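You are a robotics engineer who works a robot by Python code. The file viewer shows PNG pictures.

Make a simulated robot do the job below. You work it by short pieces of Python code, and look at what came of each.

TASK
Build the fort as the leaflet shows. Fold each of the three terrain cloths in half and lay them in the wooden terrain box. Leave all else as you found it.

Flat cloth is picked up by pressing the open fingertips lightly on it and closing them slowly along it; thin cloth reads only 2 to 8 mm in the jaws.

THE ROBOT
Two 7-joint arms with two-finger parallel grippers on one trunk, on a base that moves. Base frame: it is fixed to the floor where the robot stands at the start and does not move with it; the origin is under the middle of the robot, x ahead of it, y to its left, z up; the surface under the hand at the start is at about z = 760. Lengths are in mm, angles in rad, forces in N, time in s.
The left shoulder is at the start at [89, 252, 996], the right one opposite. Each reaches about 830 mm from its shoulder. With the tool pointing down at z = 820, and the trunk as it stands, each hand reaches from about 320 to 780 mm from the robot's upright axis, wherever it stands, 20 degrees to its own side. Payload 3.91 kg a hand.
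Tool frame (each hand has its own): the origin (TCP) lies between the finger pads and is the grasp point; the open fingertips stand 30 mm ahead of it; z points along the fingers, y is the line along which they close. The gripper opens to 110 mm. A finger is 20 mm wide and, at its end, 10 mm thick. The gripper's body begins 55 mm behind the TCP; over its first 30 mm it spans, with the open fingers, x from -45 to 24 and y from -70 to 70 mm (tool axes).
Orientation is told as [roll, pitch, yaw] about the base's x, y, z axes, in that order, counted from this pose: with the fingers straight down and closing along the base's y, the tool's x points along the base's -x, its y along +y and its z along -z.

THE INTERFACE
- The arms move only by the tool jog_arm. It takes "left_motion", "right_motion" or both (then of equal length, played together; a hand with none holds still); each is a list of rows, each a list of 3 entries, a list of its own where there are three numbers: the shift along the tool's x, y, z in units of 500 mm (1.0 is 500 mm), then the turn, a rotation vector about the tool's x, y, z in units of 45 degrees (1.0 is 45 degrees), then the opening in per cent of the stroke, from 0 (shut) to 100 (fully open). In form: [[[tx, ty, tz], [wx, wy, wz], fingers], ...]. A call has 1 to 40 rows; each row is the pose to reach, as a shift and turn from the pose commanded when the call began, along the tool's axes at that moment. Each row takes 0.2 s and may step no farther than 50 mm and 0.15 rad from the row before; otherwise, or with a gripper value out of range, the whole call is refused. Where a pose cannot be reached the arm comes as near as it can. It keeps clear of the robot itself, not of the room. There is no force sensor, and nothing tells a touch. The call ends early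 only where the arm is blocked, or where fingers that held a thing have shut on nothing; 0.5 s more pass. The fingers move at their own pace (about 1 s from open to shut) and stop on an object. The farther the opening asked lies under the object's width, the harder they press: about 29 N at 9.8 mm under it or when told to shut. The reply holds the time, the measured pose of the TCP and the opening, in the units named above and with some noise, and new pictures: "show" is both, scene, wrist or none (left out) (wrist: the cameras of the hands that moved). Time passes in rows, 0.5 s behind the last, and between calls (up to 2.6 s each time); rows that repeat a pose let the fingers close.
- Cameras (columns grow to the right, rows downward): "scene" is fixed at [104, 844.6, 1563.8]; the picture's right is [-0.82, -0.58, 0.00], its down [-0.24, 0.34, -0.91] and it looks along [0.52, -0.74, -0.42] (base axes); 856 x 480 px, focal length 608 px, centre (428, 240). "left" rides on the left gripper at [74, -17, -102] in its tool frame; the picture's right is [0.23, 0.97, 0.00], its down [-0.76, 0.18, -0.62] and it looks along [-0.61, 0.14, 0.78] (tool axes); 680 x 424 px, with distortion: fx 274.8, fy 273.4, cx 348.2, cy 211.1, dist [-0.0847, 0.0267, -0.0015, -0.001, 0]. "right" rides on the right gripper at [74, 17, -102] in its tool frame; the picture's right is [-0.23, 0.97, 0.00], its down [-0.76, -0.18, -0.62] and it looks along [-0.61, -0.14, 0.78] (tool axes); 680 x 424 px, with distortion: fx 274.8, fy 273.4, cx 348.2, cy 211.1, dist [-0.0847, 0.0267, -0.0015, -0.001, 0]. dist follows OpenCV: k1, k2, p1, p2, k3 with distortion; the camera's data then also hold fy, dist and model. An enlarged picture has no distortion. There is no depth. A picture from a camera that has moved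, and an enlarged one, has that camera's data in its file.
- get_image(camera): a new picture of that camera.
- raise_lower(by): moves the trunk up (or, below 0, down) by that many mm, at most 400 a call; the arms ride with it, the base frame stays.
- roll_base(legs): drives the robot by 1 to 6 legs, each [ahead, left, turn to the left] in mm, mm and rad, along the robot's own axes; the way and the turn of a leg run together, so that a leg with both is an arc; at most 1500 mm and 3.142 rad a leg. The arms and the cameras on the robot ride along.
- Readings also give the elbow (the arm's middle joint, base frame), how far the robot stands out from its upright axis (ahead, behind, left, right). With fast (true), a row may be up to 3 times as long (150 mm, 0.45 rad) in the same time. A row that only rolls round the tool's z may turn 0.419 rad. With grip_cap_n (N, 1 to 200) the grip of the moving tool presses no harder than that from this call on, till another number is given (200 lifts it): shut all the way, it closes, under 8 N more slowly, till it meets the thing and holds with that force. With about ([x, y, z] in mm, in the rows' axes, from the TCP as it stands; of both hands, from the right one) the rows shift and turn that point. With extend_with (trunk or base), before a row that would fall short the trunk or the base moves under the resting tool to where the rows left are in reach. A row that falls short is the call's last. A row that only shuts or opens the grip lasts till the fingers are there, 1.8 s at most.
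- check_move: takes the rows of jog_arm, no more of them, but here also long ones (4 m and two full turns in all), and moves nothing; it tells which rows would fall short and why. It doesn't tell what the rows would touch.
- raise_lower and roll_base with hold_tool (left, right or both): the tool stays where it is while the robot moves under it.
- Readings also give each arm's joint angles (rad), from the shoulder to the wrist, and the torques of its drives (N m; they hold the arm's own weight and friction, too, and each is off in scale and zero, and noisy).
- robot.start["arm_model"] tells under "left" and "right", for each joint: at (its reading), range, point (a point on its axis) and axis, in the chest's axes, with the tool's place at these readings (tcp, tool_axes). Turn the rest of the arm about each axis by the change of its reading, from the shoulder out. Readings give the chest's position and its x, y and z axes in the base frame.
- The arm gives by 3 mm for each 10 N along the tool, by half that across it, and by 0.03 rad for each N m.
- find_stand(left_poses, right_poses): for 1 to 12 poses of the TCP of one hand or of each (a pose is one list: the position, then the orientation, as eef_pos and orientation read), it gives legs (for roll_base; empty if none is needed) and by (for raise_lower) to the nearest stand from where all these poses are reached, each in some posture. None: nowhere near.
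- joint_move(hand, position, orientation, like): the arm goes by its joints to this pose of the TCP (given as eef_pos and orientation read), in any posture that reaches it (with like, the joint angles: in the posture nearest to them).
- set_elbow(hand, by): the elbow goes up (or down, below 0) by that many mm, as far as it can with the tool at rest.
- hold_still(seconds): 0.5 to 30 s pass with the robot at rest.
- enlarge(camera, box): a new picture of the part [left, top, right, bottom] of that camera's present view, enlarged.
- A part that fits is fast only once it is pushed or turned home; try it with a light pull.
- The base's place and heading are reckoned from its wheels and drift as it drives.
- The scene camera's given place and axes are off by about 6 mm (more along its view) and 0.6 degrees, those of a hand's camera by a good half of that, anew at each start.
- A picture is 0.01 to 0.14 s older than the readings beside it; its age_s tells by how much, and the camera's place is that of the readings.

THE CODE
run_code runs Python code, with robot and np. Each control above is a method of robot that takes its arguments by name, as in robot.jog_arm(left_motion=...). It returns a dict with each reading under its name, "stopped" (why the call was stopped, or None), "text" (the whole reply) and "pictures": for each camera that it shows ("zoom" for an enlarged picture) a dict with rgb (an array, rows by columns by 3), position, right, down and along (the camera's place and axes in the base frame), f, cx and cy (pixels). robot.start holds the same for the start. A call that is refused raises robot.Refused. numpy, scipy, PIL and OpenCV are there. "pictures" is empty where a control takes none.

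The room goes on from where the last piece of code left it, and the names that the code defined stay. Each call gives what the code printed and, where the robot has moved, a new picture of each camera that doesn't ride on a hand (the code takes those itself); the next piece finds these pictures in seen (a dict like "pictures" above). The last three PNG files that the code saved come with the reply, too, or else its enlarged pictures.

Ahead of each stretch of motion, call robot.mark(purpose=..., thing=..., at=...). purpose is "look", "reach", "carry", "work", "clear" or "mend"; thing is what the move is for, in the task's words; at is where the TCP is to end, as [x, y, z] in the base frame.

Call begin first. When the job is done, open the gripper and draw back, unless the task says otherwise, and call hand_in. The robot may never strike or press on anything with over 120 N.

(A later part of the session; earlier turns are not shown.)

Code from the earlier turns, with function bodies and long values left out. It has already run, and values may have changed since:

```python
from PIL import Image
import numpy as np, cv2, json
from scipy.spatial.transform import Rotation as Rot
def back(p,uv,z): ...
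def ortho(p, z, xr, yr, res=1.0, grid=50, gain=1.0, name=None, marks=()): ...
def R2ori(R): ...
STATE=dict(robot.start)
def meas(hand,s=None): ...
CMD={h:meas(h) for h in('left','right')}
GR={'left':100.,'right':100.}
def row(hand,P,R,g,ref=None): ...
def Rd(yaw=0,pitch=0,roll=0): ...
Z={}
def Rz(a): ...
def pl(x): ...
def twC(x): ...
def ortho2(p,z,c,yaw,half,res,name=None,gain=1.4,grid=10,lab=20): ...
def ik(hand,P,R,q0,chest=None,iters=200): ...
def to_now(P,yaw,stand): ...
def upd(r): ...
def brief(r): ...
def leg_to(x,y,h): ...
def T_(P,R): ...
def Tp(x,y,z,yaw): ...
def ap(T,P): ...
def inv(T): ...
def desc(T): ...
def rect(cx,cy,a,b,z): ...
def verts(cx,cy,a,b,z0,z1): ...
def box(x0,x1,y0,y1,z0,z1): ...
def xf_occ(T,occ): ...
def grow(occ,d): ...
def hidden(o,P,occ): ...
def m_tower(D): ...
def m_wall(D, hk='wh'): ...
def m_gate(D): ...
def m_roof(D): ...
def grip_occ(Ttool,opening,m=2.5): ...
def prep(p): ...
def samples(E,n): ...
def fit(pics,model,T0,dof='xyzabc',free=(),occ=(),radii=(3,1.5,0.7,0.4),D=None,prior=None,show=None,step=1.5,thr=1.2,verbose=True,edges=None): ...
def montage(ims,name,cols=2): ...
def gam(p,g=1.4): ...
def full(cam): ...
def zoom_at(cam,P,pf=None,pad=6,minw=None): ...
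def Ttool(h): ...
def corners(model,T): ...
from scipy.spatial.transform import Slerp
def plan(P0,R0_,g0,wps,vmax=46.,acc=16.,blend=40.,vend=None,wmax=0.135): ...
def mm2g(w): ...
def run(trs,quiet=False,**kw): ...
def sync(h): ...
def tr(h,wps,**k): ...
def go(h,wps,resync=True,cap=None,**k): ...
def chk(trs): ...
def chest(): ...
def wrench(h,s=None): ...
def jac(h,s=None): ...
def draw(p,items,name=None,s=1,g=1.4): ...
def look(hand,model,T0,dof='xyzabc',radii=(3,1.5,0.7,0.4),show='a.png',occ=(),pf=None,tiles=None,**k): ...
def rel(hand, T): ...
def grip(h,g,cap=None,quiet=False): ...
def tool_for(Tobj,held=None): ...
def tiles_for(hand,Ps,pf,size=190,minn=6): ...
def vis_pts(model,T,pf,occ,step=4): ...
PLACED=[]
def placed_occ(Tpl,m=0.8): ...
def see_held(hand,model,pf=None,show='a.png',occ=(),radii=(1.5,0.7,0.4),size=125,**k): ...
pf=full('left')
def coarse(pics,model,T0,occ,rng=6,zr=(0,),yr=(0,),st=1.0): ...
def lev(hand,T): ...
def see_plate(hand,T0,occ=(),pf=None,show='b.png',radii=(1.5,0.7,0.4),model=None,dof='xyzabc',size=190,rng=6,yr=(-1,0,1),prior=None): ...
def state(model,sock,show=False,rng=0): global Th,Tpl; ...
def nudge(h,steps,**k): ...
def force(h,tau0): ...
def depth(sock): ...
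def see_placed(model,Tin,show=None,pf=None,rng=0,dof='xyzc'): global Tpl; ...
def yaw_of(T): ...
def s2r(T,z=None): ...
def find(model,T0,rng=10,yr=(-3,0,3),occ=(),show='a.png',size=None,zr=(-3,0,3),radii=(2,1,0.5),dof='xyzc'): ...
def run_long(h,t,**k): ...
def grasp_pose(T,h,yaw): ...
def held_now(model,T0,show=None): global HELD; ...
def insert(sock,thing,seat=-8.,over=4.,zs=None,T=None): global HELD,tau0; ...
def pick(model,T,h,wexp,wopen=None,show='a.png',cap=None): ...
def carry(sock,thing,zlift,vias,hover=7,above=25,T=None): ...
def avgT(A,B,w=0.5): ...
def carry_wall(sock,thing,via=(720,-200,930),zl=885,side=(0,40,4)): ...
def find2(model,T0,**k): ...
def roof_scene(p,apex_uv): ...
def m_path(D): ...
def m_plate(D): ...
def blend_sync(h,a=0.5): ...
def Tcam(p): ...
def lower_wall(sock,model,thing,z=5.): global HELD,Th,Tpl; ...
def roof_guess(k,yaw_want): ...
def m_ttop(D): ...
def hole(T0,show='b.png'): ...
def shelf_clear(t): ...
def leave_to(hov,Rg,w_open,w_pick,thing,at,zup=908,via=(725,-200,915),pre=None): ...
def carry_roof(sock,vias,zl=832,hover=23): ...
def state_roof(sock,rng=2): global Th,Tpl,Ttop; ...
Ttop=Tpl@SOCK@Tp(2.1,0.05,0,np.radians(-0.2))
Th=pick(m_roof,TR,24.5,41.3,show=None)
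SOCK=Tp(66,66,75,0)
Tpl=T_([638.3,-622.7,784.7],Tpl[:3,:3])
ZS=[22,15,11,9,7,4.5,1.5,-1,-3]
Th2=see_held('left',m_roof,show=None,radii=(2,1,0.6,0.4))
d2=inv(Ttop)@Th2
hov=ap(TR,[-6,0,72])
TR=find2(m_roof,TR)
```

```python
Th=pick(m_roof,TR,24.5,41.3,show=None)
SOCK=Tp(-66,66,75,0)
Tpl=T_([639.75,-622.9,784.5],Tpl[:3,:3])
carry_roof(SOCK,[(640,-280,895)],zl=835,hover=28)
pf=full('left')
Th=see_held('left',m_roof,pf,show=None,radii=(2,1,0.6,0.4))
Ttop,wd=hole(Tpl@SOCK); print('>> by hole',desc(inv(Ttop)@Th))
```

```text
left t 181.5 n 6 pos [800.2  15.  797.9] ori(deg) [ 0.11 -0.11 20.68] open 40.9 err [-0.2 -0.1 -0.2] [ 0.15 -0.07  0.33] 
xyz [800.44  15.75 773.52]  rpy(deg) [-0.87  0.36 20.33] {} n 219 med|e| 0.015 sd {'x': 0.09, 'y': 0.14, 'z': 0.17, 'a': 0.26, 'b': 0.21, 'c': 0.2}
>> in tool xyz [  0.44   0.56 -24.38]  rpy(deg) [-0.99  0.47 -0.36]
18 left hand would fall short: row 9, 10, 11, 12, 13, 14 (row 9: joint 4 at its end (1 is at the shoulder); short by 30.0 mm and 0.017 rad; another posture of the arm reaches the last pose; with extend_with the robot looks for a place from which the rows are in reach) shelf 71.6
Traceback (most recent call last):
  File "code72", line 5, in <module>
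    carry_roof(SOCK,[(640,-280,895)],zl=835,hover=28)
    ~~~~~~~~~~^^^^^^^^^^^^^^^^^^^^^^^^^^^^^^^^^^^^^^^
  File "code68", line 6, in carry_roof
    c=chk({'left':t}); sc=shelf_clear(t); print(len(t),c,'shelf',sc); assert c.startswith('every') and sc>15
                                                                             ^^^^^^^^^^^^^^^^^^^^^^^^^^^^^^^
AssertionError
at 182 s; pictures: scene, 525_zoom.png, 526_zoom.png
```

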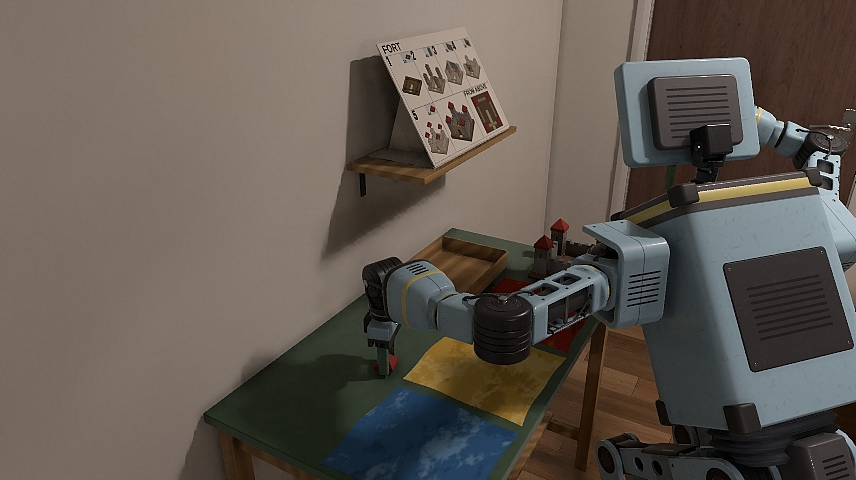

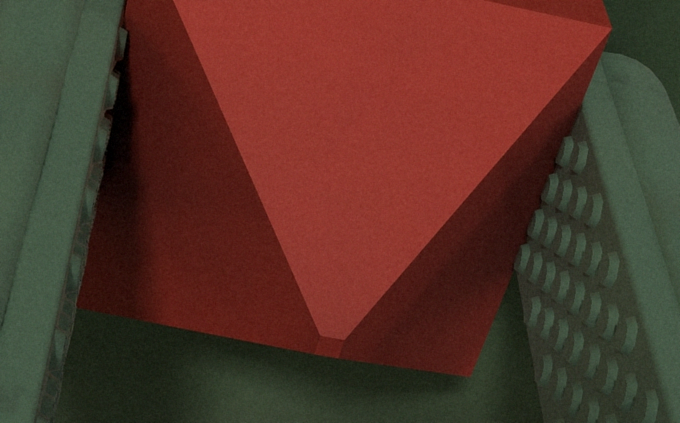

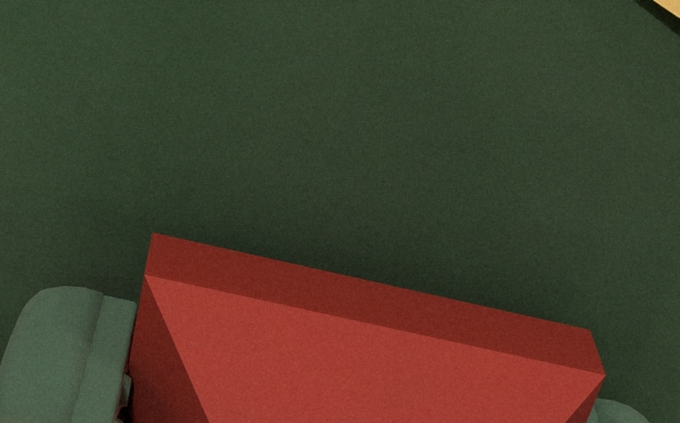

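```python
carry_roof(SOCK,[(725,-310,908)],zl=835,hover=28)
pf=full('left')
Th=see_held('left',m_roof,pf,show=None,radii=(2,1,0.6,0.4))
Ttop,wd=hole(Tpl@SOCK); print('>> by hole',desc(inv(Ttop)@Th))
```

```text
19 every row is in reach shelf 25.2
left t 185.7 n 19 pos [ 571.5 -563.   911.5] ori(deg) [ 0.92 -0.4   4.18] open 40.9 err [ 2.3 -1.1 -0.3] [ 0.15 -0.05  0.05] 
elbow [745.9, -319.8, 1040.0] q [2.318, 0.51, -1.354, 2.105, 1.81, -1.766, 2.363]
xyz [ 572.25 -561.66  887.4 ]  rpy(deg) [-0.01  0.09  3.87] {} n 203 med|e| 0.017 sd {'x': 0.11, 'y': 0.12, 'z': 0.19, 'a': 0.28, 'b': 0.25, 'c': 0.22}
hole: front -13.12 sides 12.65 -12.15 width 24.8 yaw -0.26 res 0.016 centre [-0.62  0.19  0.  ]
>> by hole xyz [ 3.07 -1.   27.99]  rpy(deg) [ 0.21 -0.05  0.35]
at 186 s; pictures: scene, b.png
```

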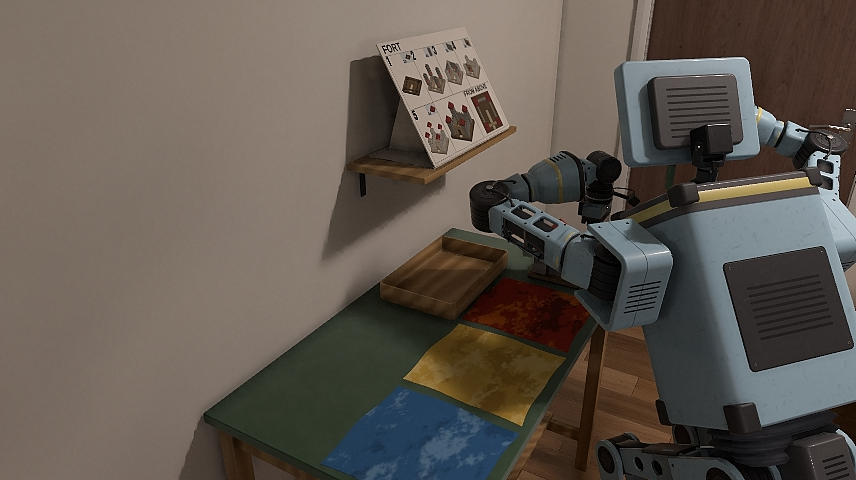

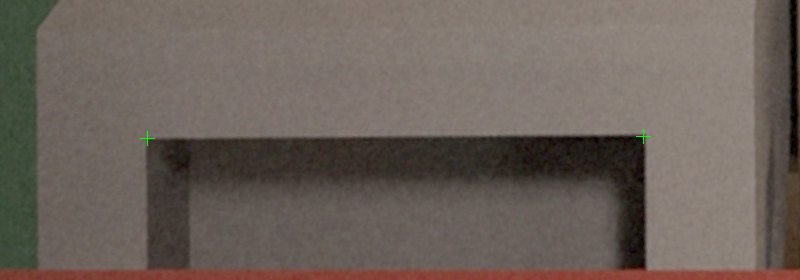

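```python
Ttop=Ttop@Tp(0.2,0,0,0)
ZS=[24,16,11,9,7,4.5,1.5,-1,-3]
d=insert(np.eye(4),'roof',seat=0,zs=ZS,T=Ttop)
Th2=see_held('left',m_roof,show='a.png',radii=(2,1,0.6,0.4)); d2=inv(Ttop)@Th2; print('roof on tower',desc(d2))
Sc=full('scene')
ortho(Sc,758,(400,1050),(-650,400),0.8,50,1.5,'b.png');
```

```text
left t 187.5 n 9 pos [ 568.5 -562.6  883.2] ori(deg) [ 0.69 -0.57  4.18] open 40.9 err [-0.  -0.4  2.7] [-0.01 -0.22  0.35] 
>> after xyz [ 0.04 -0.41 -0.32]  rpy(deg) [-0.02 -0.22  0.35] F [-0.4 -0.9  8.4]
xyz [ 569.5  -561.4   859.08]  rpy(deg) [-0.2  -0.2   3.89] {} n 214 med|e| 0.015 sd {'x': 0.1, 'y': 0.13, 'z': 0.18, 'a': 0.29, 'b': 0.25, 'c': 0.22}
roof on tower xyz [ 0.21 -0.46 -0.34]  rpy(deg) [ 0.02 -0.34  0.37]
at 188 s; pictures: scene, a.png, b.png
```

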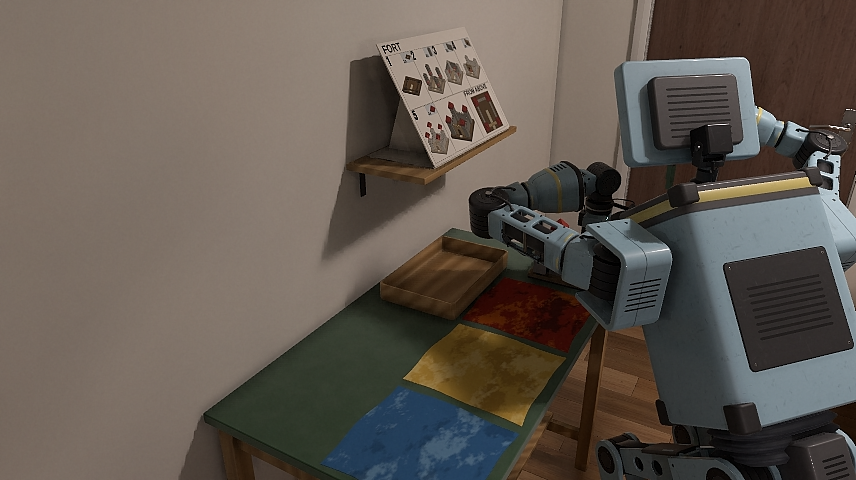

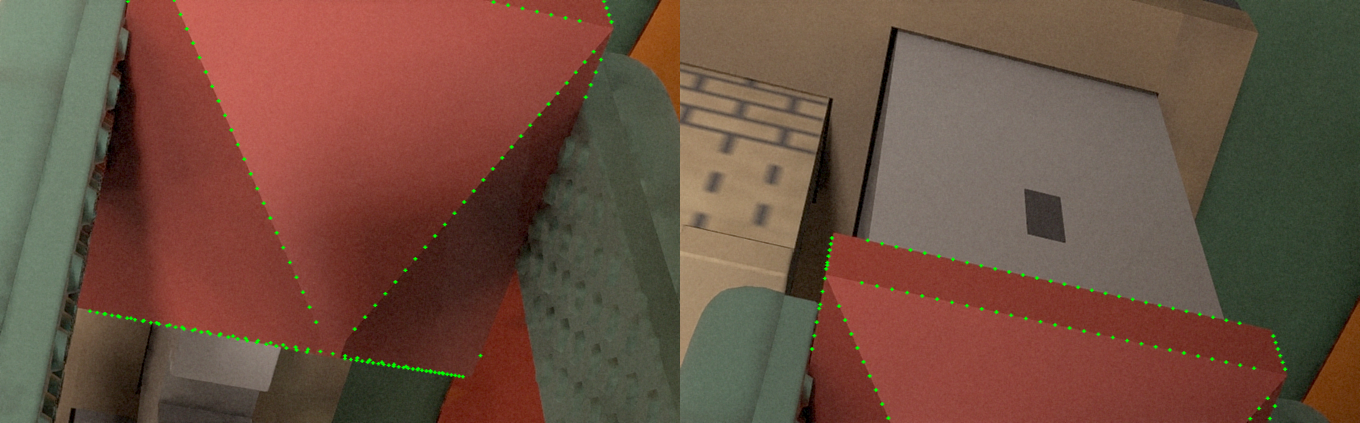

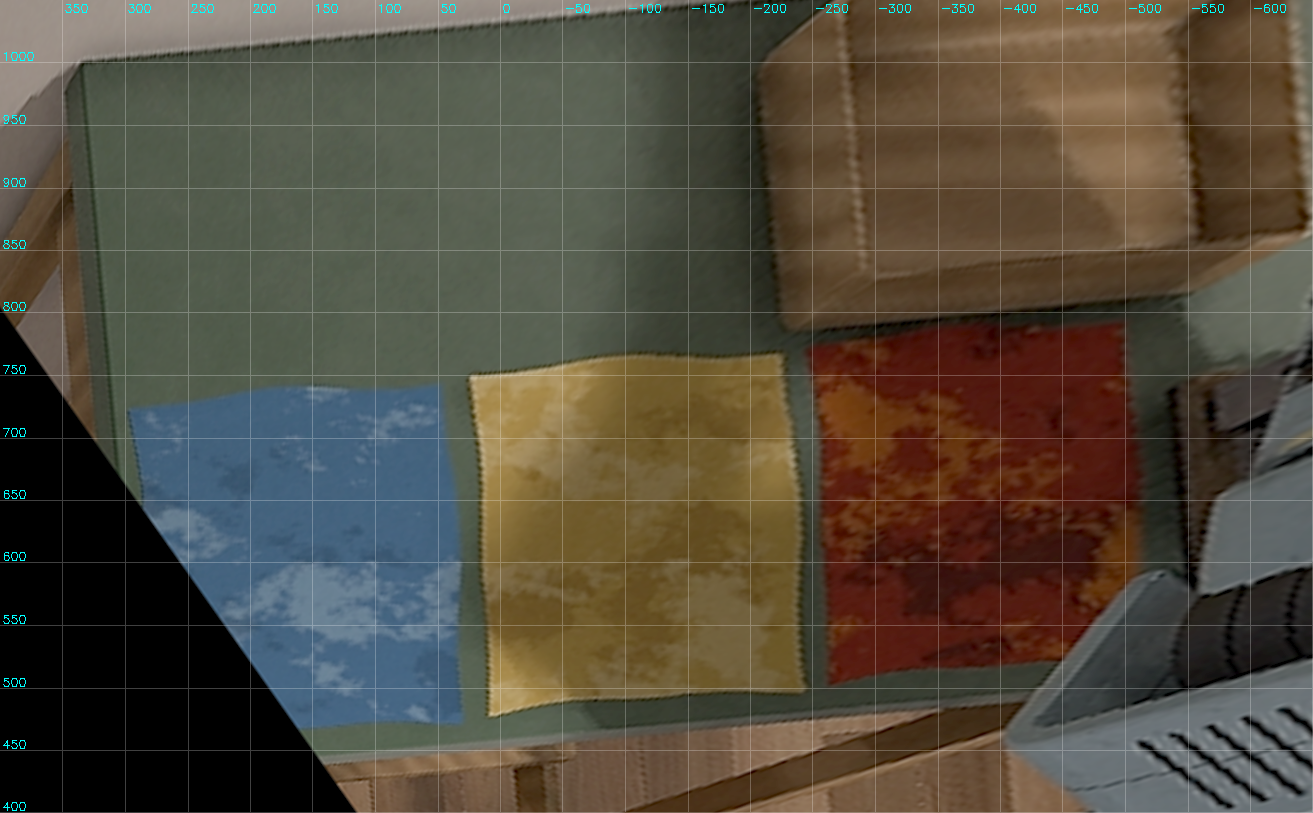

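```python
PLACED.append((m_roof,SOCK))
def s2p(v): return s2r(Tp(v[0],v[1],0,0))[:2,3]
# corners read from the top-down map (scene frame): far-left, far-right, near-right, near-left
CL={'red':[(772,-245),(792,-498),(524,-511),(503,-261)],'yellow':[(749,25),(767,-227),(497,-244),(477,10)],'blue':[(722,297),(743,48),(472,31),(452,283)]}
for k,c in CL.items():
    q=np.array([s2p(np.array(v,float)) for v in c]); print(k,q.round(0).tolist(),'centre',q.mean(0).round(1),'sides',np.linalg.norm(q-np.roll(q,-1,0),axis=1).round(0))
bx=np.array([s2p(v) for v in back(Z['box'],[(84,265),(352,68),(632,132),(400,362)],807)[:,:2]]); print('box',bx.round(0),bx.mean(0))
YT=np.radians(3.5); TIP=28.
def bar(c,tilt,s,yaw=YT,ry=-1):
    out={}
    for h,sg,y in(('left',1,-np.pi/2),('right',-1,ry*np.pi/2)):
        R=Rz(yaw)@Rot.from_euler('y',-np.radians(tilt)).as_matrix()@Rd(y)
        out[h]=(np.array(c,float)+Rz(yaw)@[0,sg*s,0]-TIP*R[:,2],R)
    return out
def test_stand(stand,seq,s=90,ry=-1):
    x0,y0,h0=STATE['robot x, y, heading']; M=Tp(x0,y0,0,h0)@inv(Tp(stand[0],stand[1],0,stand[2]))
    rows={'left':[row('left',CMD['left'][0]+[0,0,70],CMD['left'][1],50)],'right':[row('right',*CMD['right'],50)]}
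    for c,tilt in seq:
        b=bar(c,tilt,s,ry=ry)
        for h in rows:
            T=M@T_(*b[h]); rows[h].append(row(h,T[:3,3],T[:3,:3],40))
    return robot.check_move(left_motion=rows['left'],right_motion=rows['right'])['text']
sync('right')
lay=[((700,-378,945),25),((830,-378,945),50),((985,-372,935),58),((985,-372,880),50),((870,-378,785),22),((800,-378,880),30)]
for stand in [(190,-300,YT),(200,-280,YT),(170,-380,YT)]:
    print(stand)
    print(' red',test_stand(stand,[((640,-378,900),0),((640,-378,768),0),((640,-378,930),0)]+lay))
    print(' yel',test_stand(stand,[((640,-378,900),0),((620,-108,850),0),((620,-108,768),0),((620,-108,930),0)]+lay))
```

```text
red [[767.0, -243.0], [783.0, -499.0], [515.0, -505.0], [498.0, -255.0]] centre [ 640.6 -375.3] sides [256. 269. 251. 269.]
yellow [[751.0, 25.0], [762.0, -225.0], [492.0, -237.0], [478.0, 17.0]] centre [ 621.  -105.2] sides [250. 270. 255. 273.]
blue [[732.0, 296.0], [746.0, 48.0], [474.0, 38.0], [460.0, 290.0]] centre [603. 168.] sides [249. 272. 253. 272.]
box [[ 995. -212.]
 [1016. -543.]
 [ 807. -560.]
 [ 776. -219.]] [ 898.73445313 -383.33809992]
(190, -300, np.float64(0.061086523819801536))
 red every row is in reach
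 yel every row is in reach
(200, -280, np.float64(0.061086523819801536))
 red every row is in reach
 yel every row is in reach
(170, -380, np.float64(0.061086523819801536))
 red every row is in reach
 yel right hand would fall short: row 3, 4, 5 (row 3: the arm would meet the robot's body; short by 30.0 mm and 0.0 rad; another posture of the arm reaches the last pose; with extend_with the robot looks for a place from which the rows are in reach)
at 188 s; pictures: scene
```

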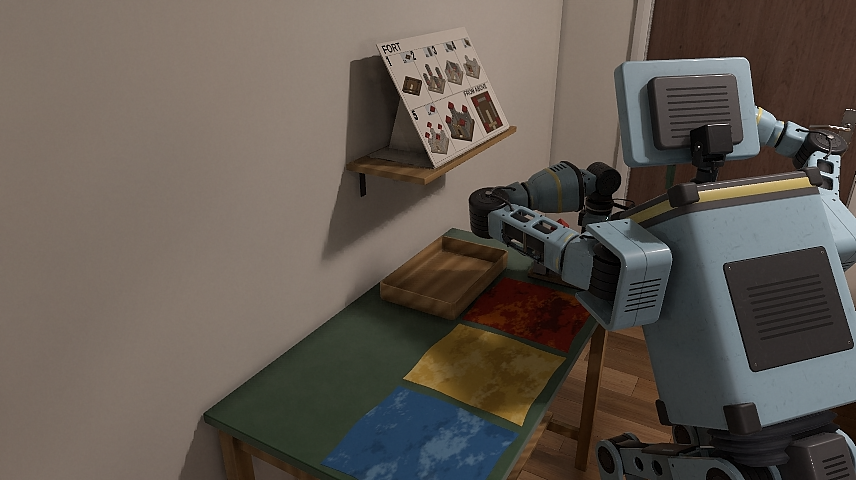

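```python
P,R=CMD['left']; Pm=P.copy(); Pm[2]=meas('left')[0][2]
t=[(Pm,R,GR['left']),(Pm,R,mm2g(58))]+plan(Pm,R,mm2g(58),[(Pm+[0,0,45],R,None),(Pm+[12,12,72],R,mm2g(58))],blend=12)
print(chk({'left':t}))
robot.mark(purpose='clear',thing='roof',at=t[-1][0].tolist())
r=run({'left':t}); blend_sync('left')
pL=full('left'); Image.fromarray(gam(pL)).resize((1360,848)).save('a.png')
lg=leg_to(188,-290,YT); print(lg)
robot.mark(purpose='reach',thing='red terrain cloth',at=[635,-285,796])
r=upd(robot.roll_base(legs=[lg])); print(r['stopped'],STATE['robot x, y, heading']); brief(r)
sync('left');sync('right')
L2=full('left');R2=full('right'); montage([gam(L2),gam(R2)],'b.png')
```

```text
every row is in reach
left t 189.6 n 7 pos [ 580.5 -550.4  955.6] ori(deg) [ 0.4  -0.23  4.18] open 58.0 err [-0.  -0.2  0.4] [-0.32  0.1   0.35] 
[-43.67629371415188, 92.62425770161812, 0.7170865238198015]
None [184.9, -285.9, 0.057]
t 192.2 stopped None
left [579.5, -160.0, 955.4] [0.014, -0.004, 0.792] 58.0 q [2.44, 0.555, -1.353, 2.075, 1.932, -1.777, 2.311] elb [537.2, 134.9, 1075.9]
right [723.3, -541.8, 991.6] [0.005, -0.002, 0.066] 110.0 q [2.695, 0.871, -1.705, 1.686, 1.922, -1.775, 0.826] elb [514.1, -758.1, 1108.1]
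at 192 s; pictures: scene, a.png, b.png
```

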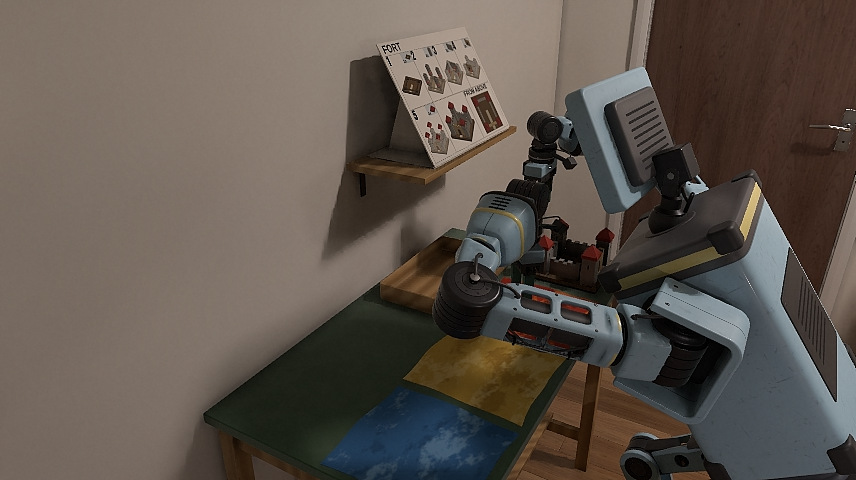

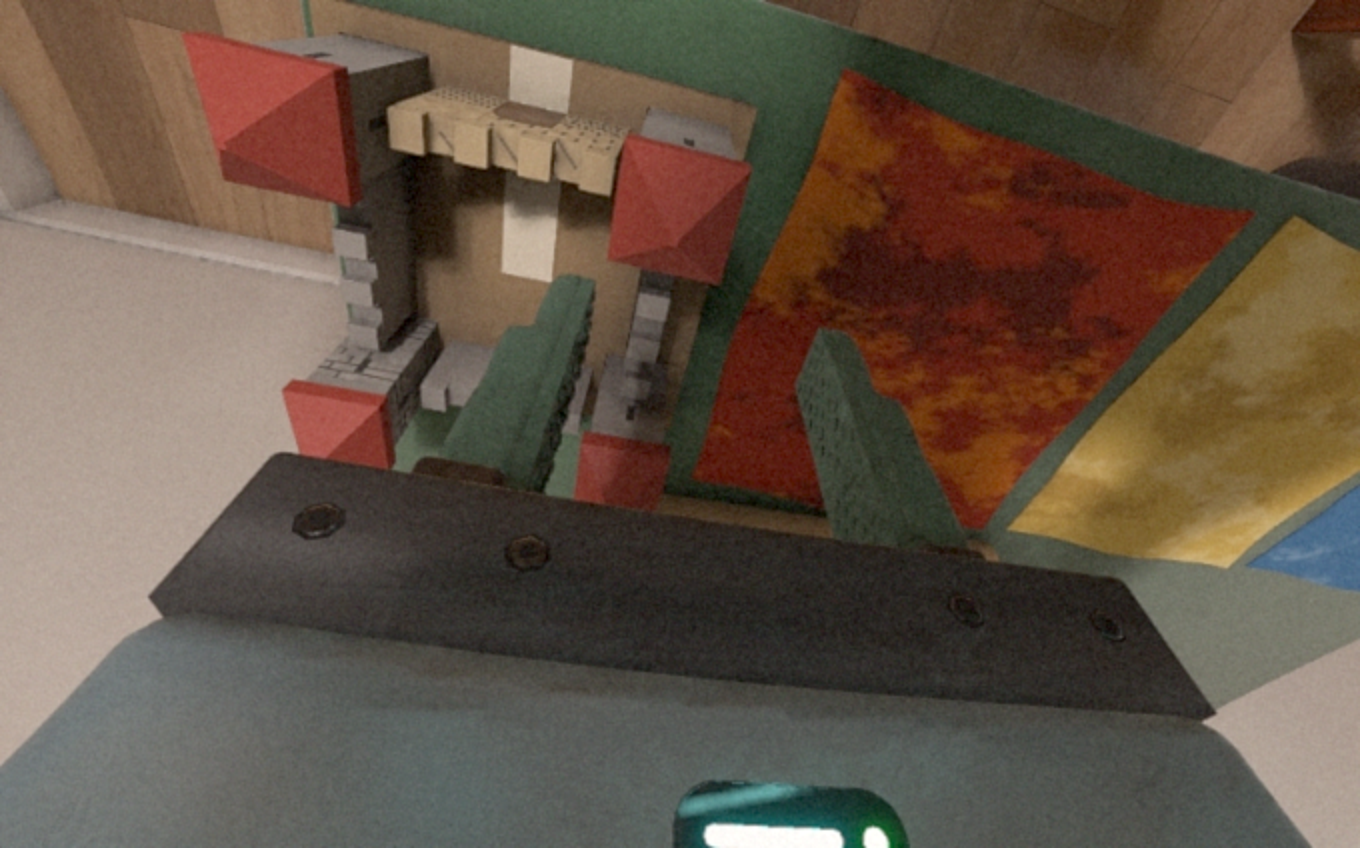

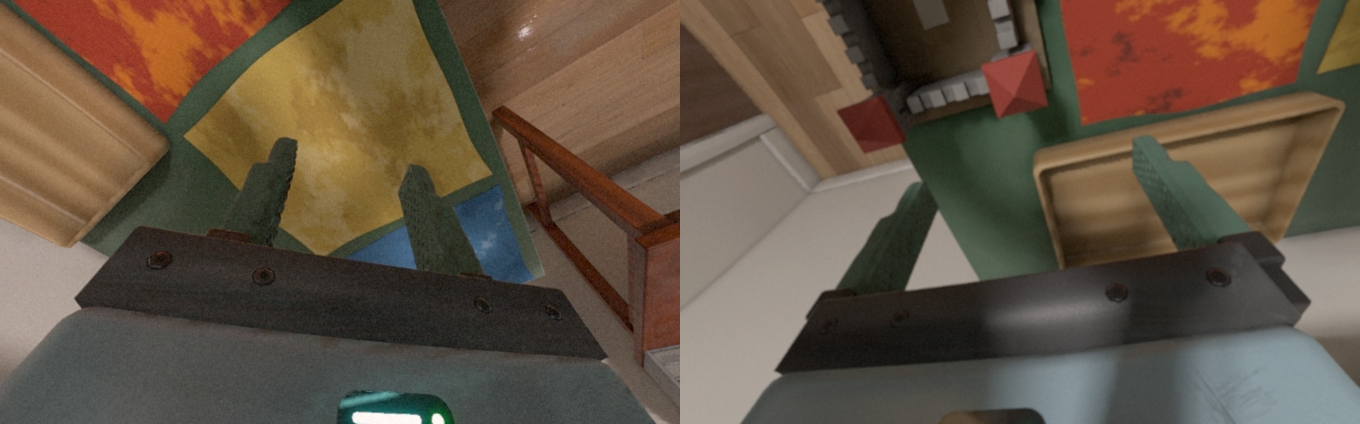

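```python
A=ortho(L2,767,(450,1050),(-620,320),0.8,50,1.4); B=ortho(R2,767,(450,1050),(-620,320),0.8,50,1.4)
Image.fromarray(A).save('a.png');Image.fromarray(B).save('b.png')
print('furniture',back(L2,[(545,232),(640,362),(528,207)],0))
pz=robot.enlarge(camera='left',box=[440,80,680,400])['pictures']['zoom']; Image.fromarray(gam(pz,1.6)).save('c.png')
print('shelf',shelf_clear([(CMD['right'][0],CMD['right'][1],0)]))
```

```text
furniture [[ 119.10541326 1222.0989361     0.        ]
 [-583.14987197 3937.65387168    0.        ]
 [ 178.89361566  974.68387417    0.        ]]
shelf 77.5
at 192 s; pictures: a.png, b.png, c.png
```

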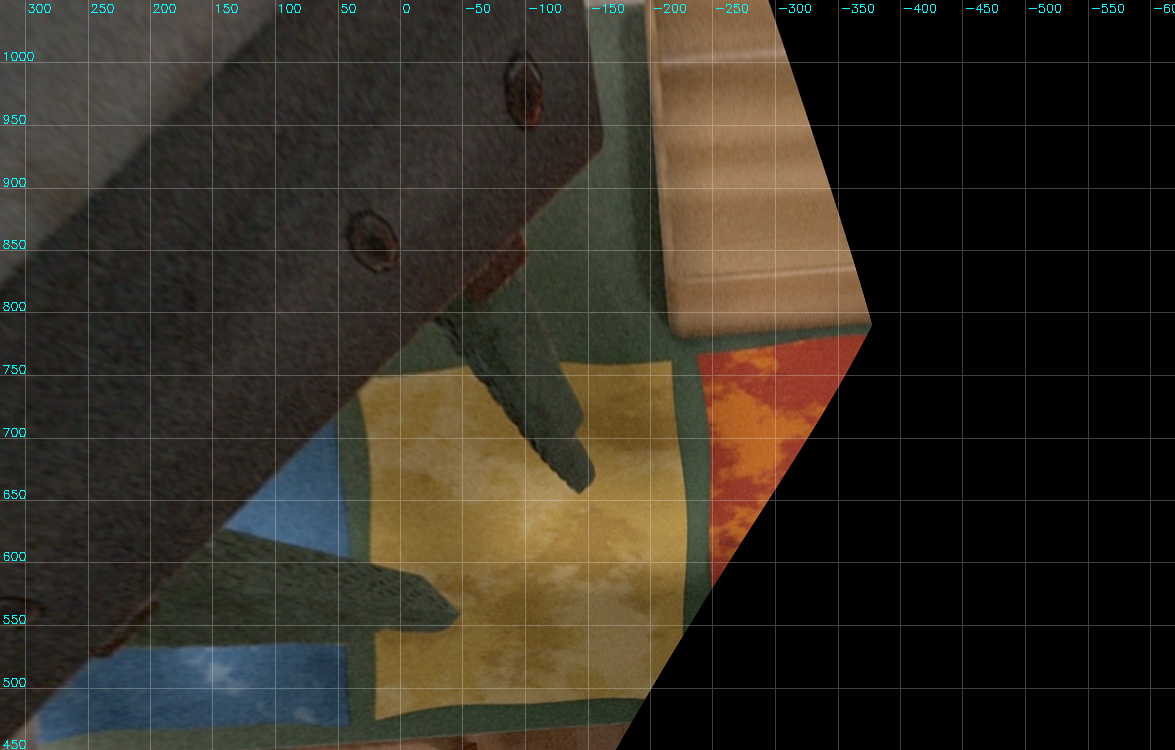

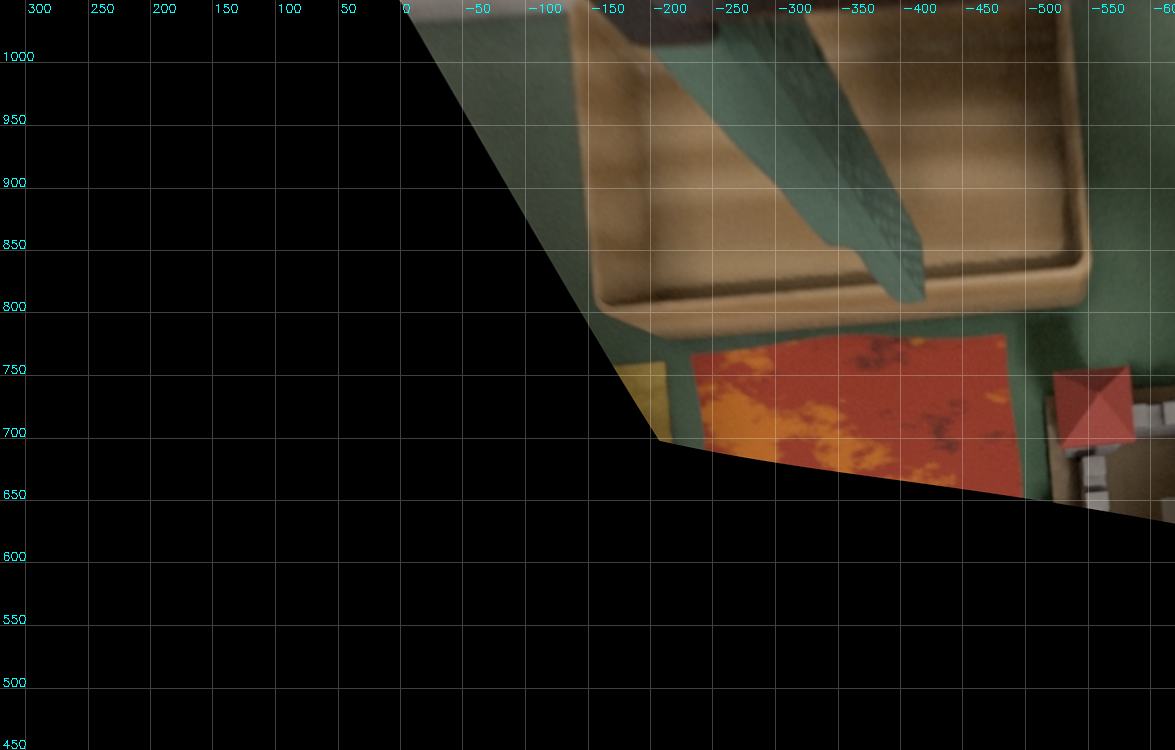

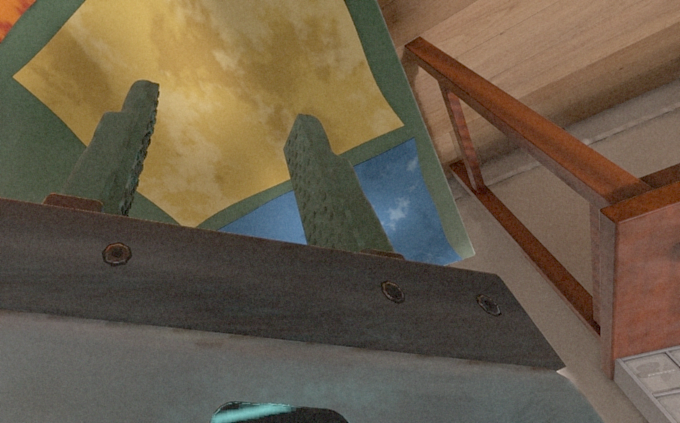

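```python
f0=back(L2,[(499,114),(528,207)],0); print('feet',f0)
for z in(600,700,800,900): print(z,back(L2,[(632,236)],z).round(0))
def resample(t,P0,R0_,g0,n):
    Ps=np.array([P0]+[w[0] for w in t]); Rs=Rot.from_matrix([R0_]+[w[1] for w in t]); gs=[g0]+[w[2] for w in t]
    u=np.arange(1,n+1)/n*len(t); k=np.arange(len(t)+1); Rq=Slerp(k,Rs)(np.clip(u,0,len(t))).as_matrix()
    return [(np.array([np.interp(x,k,Ps[:,i]) for i in range(3)]),Rq[j],float(np.interp(x,k,gs))) for j,x in enumerate(u)]
def both(wl,wr,**k):
    ts={'left':tr('left',wl,**k),'right':tr('right',wr,**k)}; n=max(len(t) for t in ts.values())
    return {h:resample(t,*CMD[h],GR[h],n) for h,t in ts.items()}
cr=np.array([640.,-371.,767.]); OPEN=56
b=bar(cr+[0,0,65],0,90)
T2=both([(b['left'][0]+[-10,15,45],None,None),(b['left'][0],b['left'][1],mm2g(OPEN))],
        [(b['right'][0]+[10,-5,95],Rd(np.radians(-60)),mm2g(70)),(b['right'][0],b['right'][1],mm2g(OPEN))],blend=40,wmax=0.145)
print(len(T2['left']),chk(T2))
for w in T2['right'][::2]: print(w[0].round(0),np.degrees(R2ori(w[1])[2]).round(0))
```

```text
feet [[205.71711909 402.26121639   0.        ]
 [178.89361566 974.68387417   0.        ]]
600 [[159. 545. 600.]]
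700 [[243. 376. 700.]]
800 [[326. 208. 800.]]
900 [[410.  39. 900.]]
20 every row is in reach
[ 722. -540.  991.] 2.0
[ 715. -532.  987.] -4.0
[ 703. -519.  981.] -15.0
[ 690. -505.  974.] -27.0
[ 678. -491.  967.] -39.0
[ 667. -479.  957.] -51.0
[ 657. -469.  940.] -63.0
[ 650. -463.  906.] -74.0
[ 647. -462.  878.] -81.0
[ 646. -461.  863.] -86.0
at 192 s; pictures: scene
```

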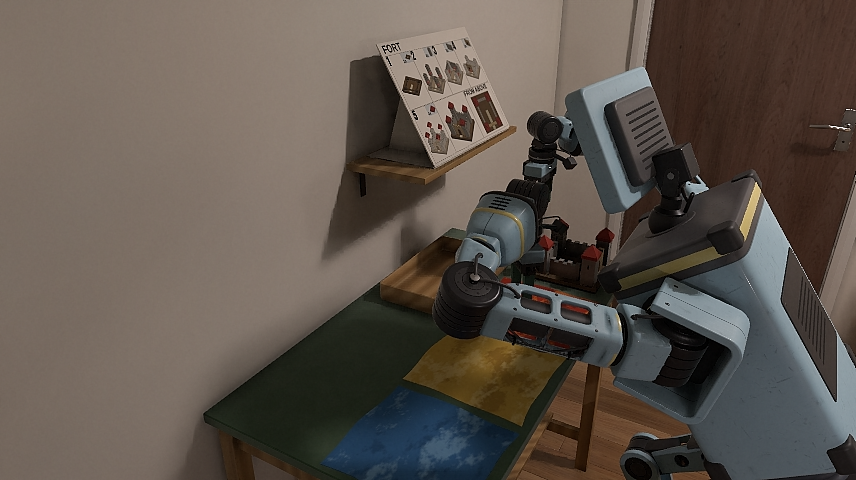

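```python
robot.mark(purpose='reach',thing='red terrain cloth',at=[635,-281,795])
r=run(T2); blend_sync('left'); blend_sync('right'); brief(r)
L3=full('left');R3=full('right')
montage([gam(L3),gam(R3)],'c.png')
A=ortho(L3,767,(460,820),(-620,-160),0.6,20,1.4,marks=[b['left'][0],b['right'][0]]); B=ortho(R3,767,(460,820),(-620,-160),0.6,20,1.4,marks=[b['left'][0],b['right'][0]])
montage([A,B],'a.png')
```

```text
left t 196.6 n 20 pos [ 634.6 -281.1  859.7] ori(deg) [  0.     0.   -86.23] open 58.0 err [ 0.1  0.1 -0.3] [ 0.   -0.    0.27] 
right t 196.6 n 20 pos [ 645.5 -460.8  860. ] ori(deg) [  0.11   0.29 -86.52] open 55.9 err [0. 0. 0.] [ 0.29 -0.1  -0.02] 
t 196.6 stopped None
left [634.6, -281.1, 859.7] [0.0, 0.0, -1.505] 58.0 q [2.215, 0.188, -1.438, 1.763, 1.614, -1.702, 0.01] elb [588.0, 20.9, 1009.0]
right [645.5, -460.8, 860.0] [0.002, 0.005, -1.51] 55.9 q [2.592, 0.829, -1.871, 2.115, 1.796, -1.429, 2.803] elb [532.8, -747.0, 1085.1]
at 197 s; pictures: scene, c.png, a.png
```

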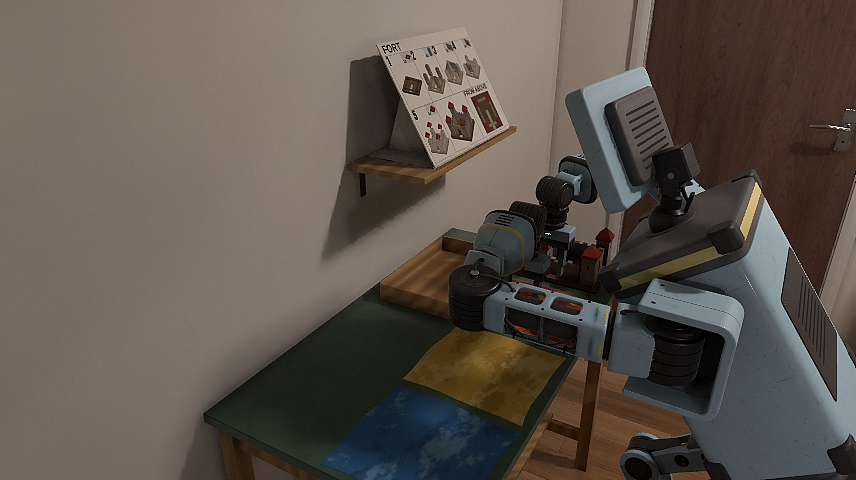

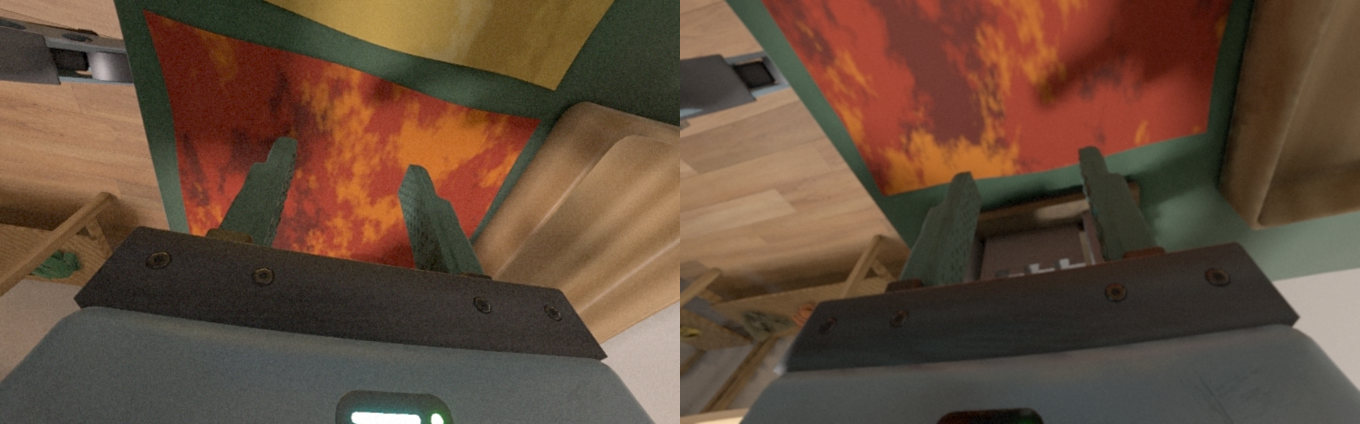

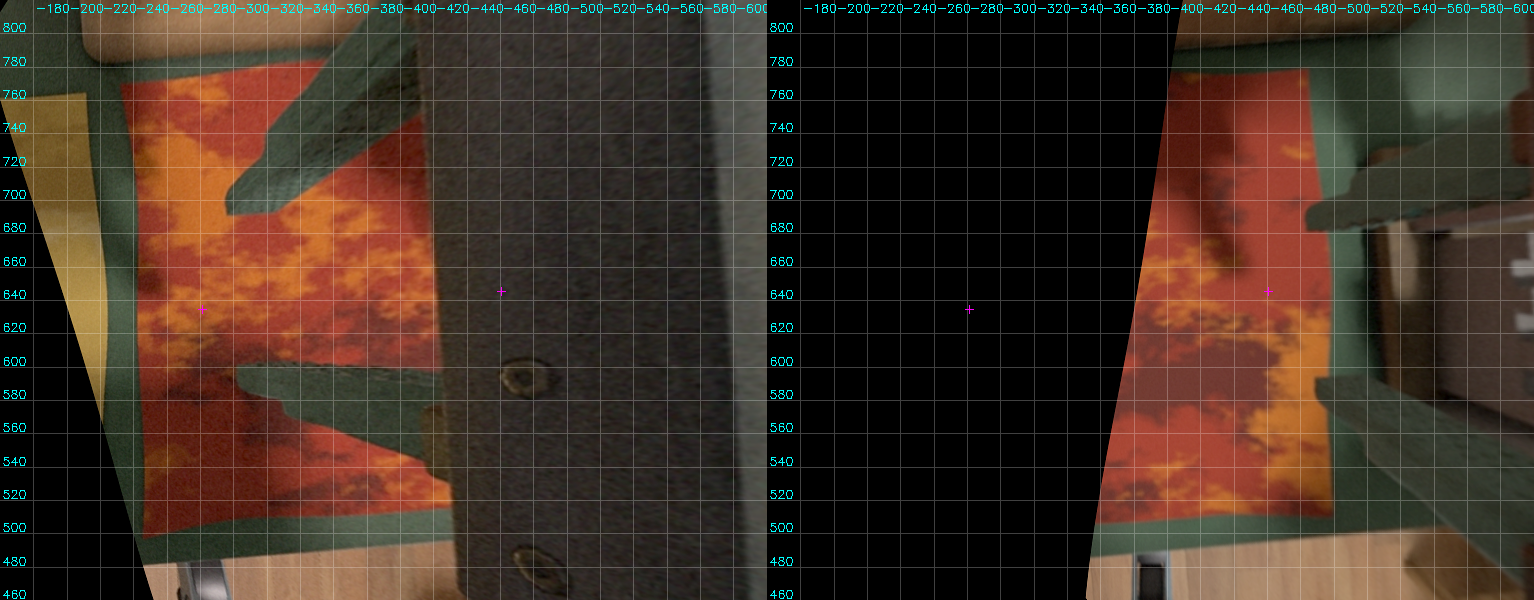

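```python
TAU={h:np.array(STATE[h+'_joint torques']) for h in('left','right')}
def forces(): return {h:force(h,TAU[h]).round(1) for h in TAU}
Rb=bar(cr,0,90)['left'][1]
pl_,pr_=np.array([638.5,-277,791.]),np.array([646.5,-463,790.])
T2=both([(pl_+[0,0,40],Rb,None),(pl_,Rb,None)],[(pr_+[0,0,40],Rb,None),(pr_,Rb,None)],vmax=25,acc=10,vend=3,blend=10)
print(len(T2['left']),chk(T2))
robot.mark(purpose='reach',thing='red terrain cloth',at=pl_.tolist())
r=run(T2); brief(r); print(forces())
montage([gam(full('left')),gam(full('right'))],'c.png')
```

```text
8 every row is in reach
left t 198.7 n 8 pos [ 638.3 -276.9  795.6] ori(deg) [  0.11   0.   -86.69] open 55.9 err [-0.2  0.1  4.6] [ 0.01 -0.11 -0.19] 
right t 198.7 n 8 pos [ 646.4 -462.8  792.6] ori(deg) [ -0.17   0.   -86.52] open 55.6 err [-0.1  0.2  2.6] [-0.01  0.17 -0.02] 
t 198.7 stopped None
left [638.3, -276.9, 795.6] [0.002, 0.0, -1.513] 55.9 q [2.112, 0.208, -1.518, 1.77, 1.496, -1.621, -0.016] elb [586.0, 27.0, 971.8]
right [646.4, -462.8, 792.6] [-0.003, 0.0, -1.51] 55.6 q [2.478, 0.817, -1.957, 2.119, 1.649, -1.321, 2.826] elb [544.1, -744.0, 1056.0]
{'left': array([1.3, 1.9, 8.4]), 'right': array([3. , 0.3, 4.2])}
at 199 s; pictures: scene, c.png
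```

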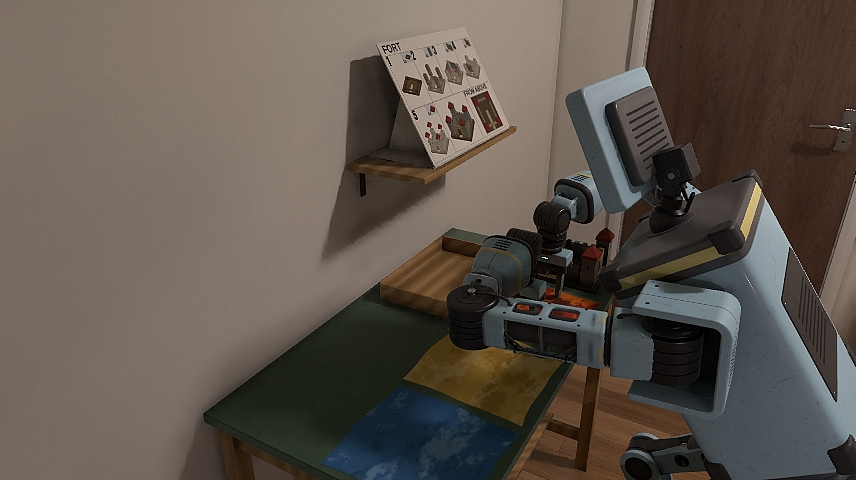

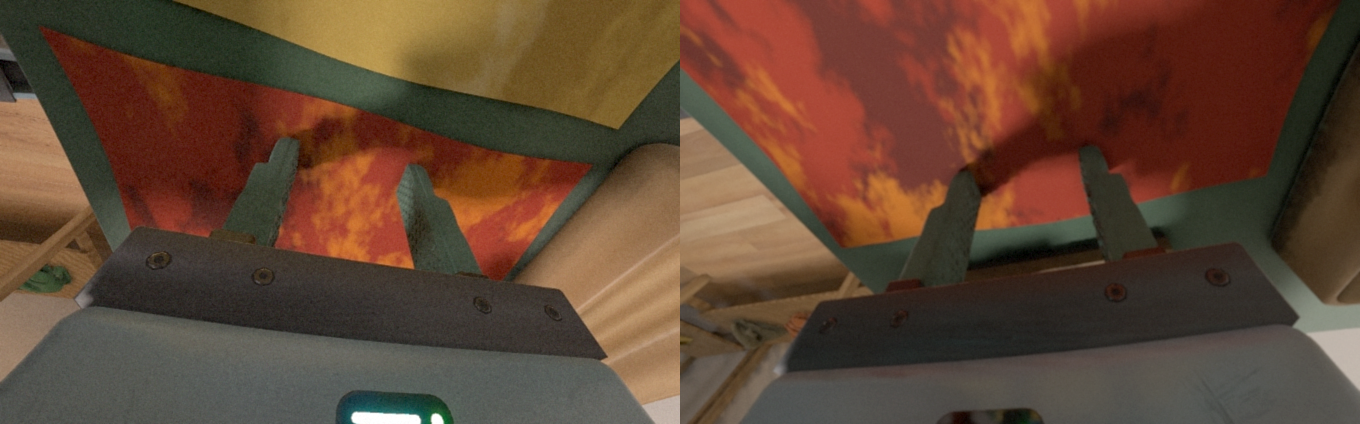

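```python
def pinch(thing,over=2.7):
    T={}
    for h in('left','right'):
        P,R=CMD[h]; P=P.copy(); P[2]=meas(h)[0][2]-over
        T[h]=[(P,R,mm2g(w)) for w in list(np.arange(OPEN-4,13,-4.5))+[0,0]]
    robot.mark(purpose='work',thing=thing,at=T['left'][-1][0].tolist())
    r=run(T); print(forces()); return r
r=pinch('red terrain cloth')
montage([gam(full('left')),gam(full('right'))],'c.png')
```

```text
left t 201.8 n 11 pos [ 639.2 -277.   795.9] ori(deg) [  0.29  -0.17 -86.57] open 2.9 err [0.7 0.  3. ] [-0.15 -0.3  -0.07] 
right t 201.8 n 11 pos [ 646.1 -462.4  792.6] ori(deg) [ -0.11   0.11 -86.12] open 2.9 err [-0.4  0.6  2.7] [0.11 0.12 0.38] 
{'left': array([3.8, 2. , 5.7]), 'right': array([1.3, 2.9, 4.7])}
at 202 s; pictures: scene, c.png
```

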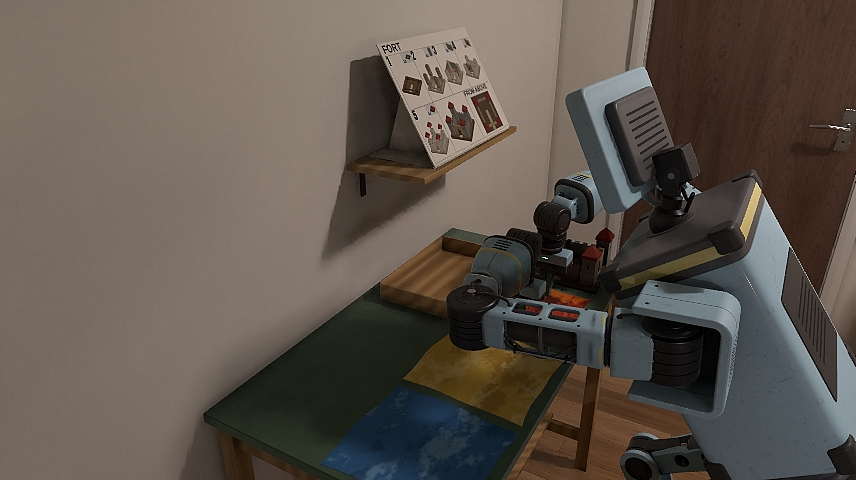

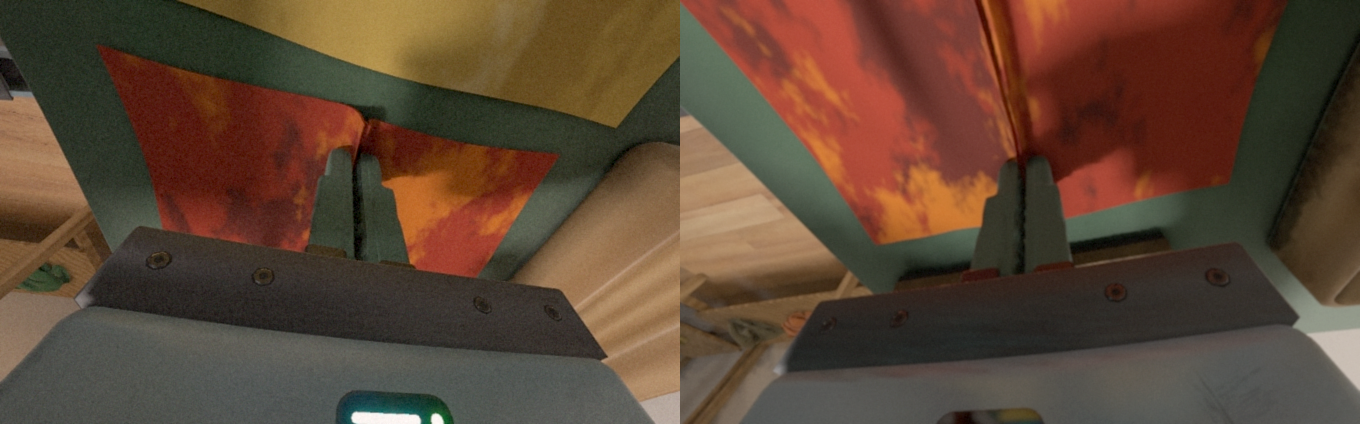

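```python
a=robot.enlarge(camera='left',box=[280,80,440,180])['pictures']['zoom']; b_=robot.enlarge(camera='right',box=[200,0,480,200])['pictures']['zoom']
montage([gam(a,1.7),gam(b_,1.5)],'a.png')
A=ortho(full('left'),767,(460,820),(-620,-160),0.6,20,1.4); B=ortho(full('right'),763,(460,820),(-620,-160),0.6,20,1.4)
montage([A,B],'b.png')
```

```text
at 202 s; pictures: a.png, b.png
```

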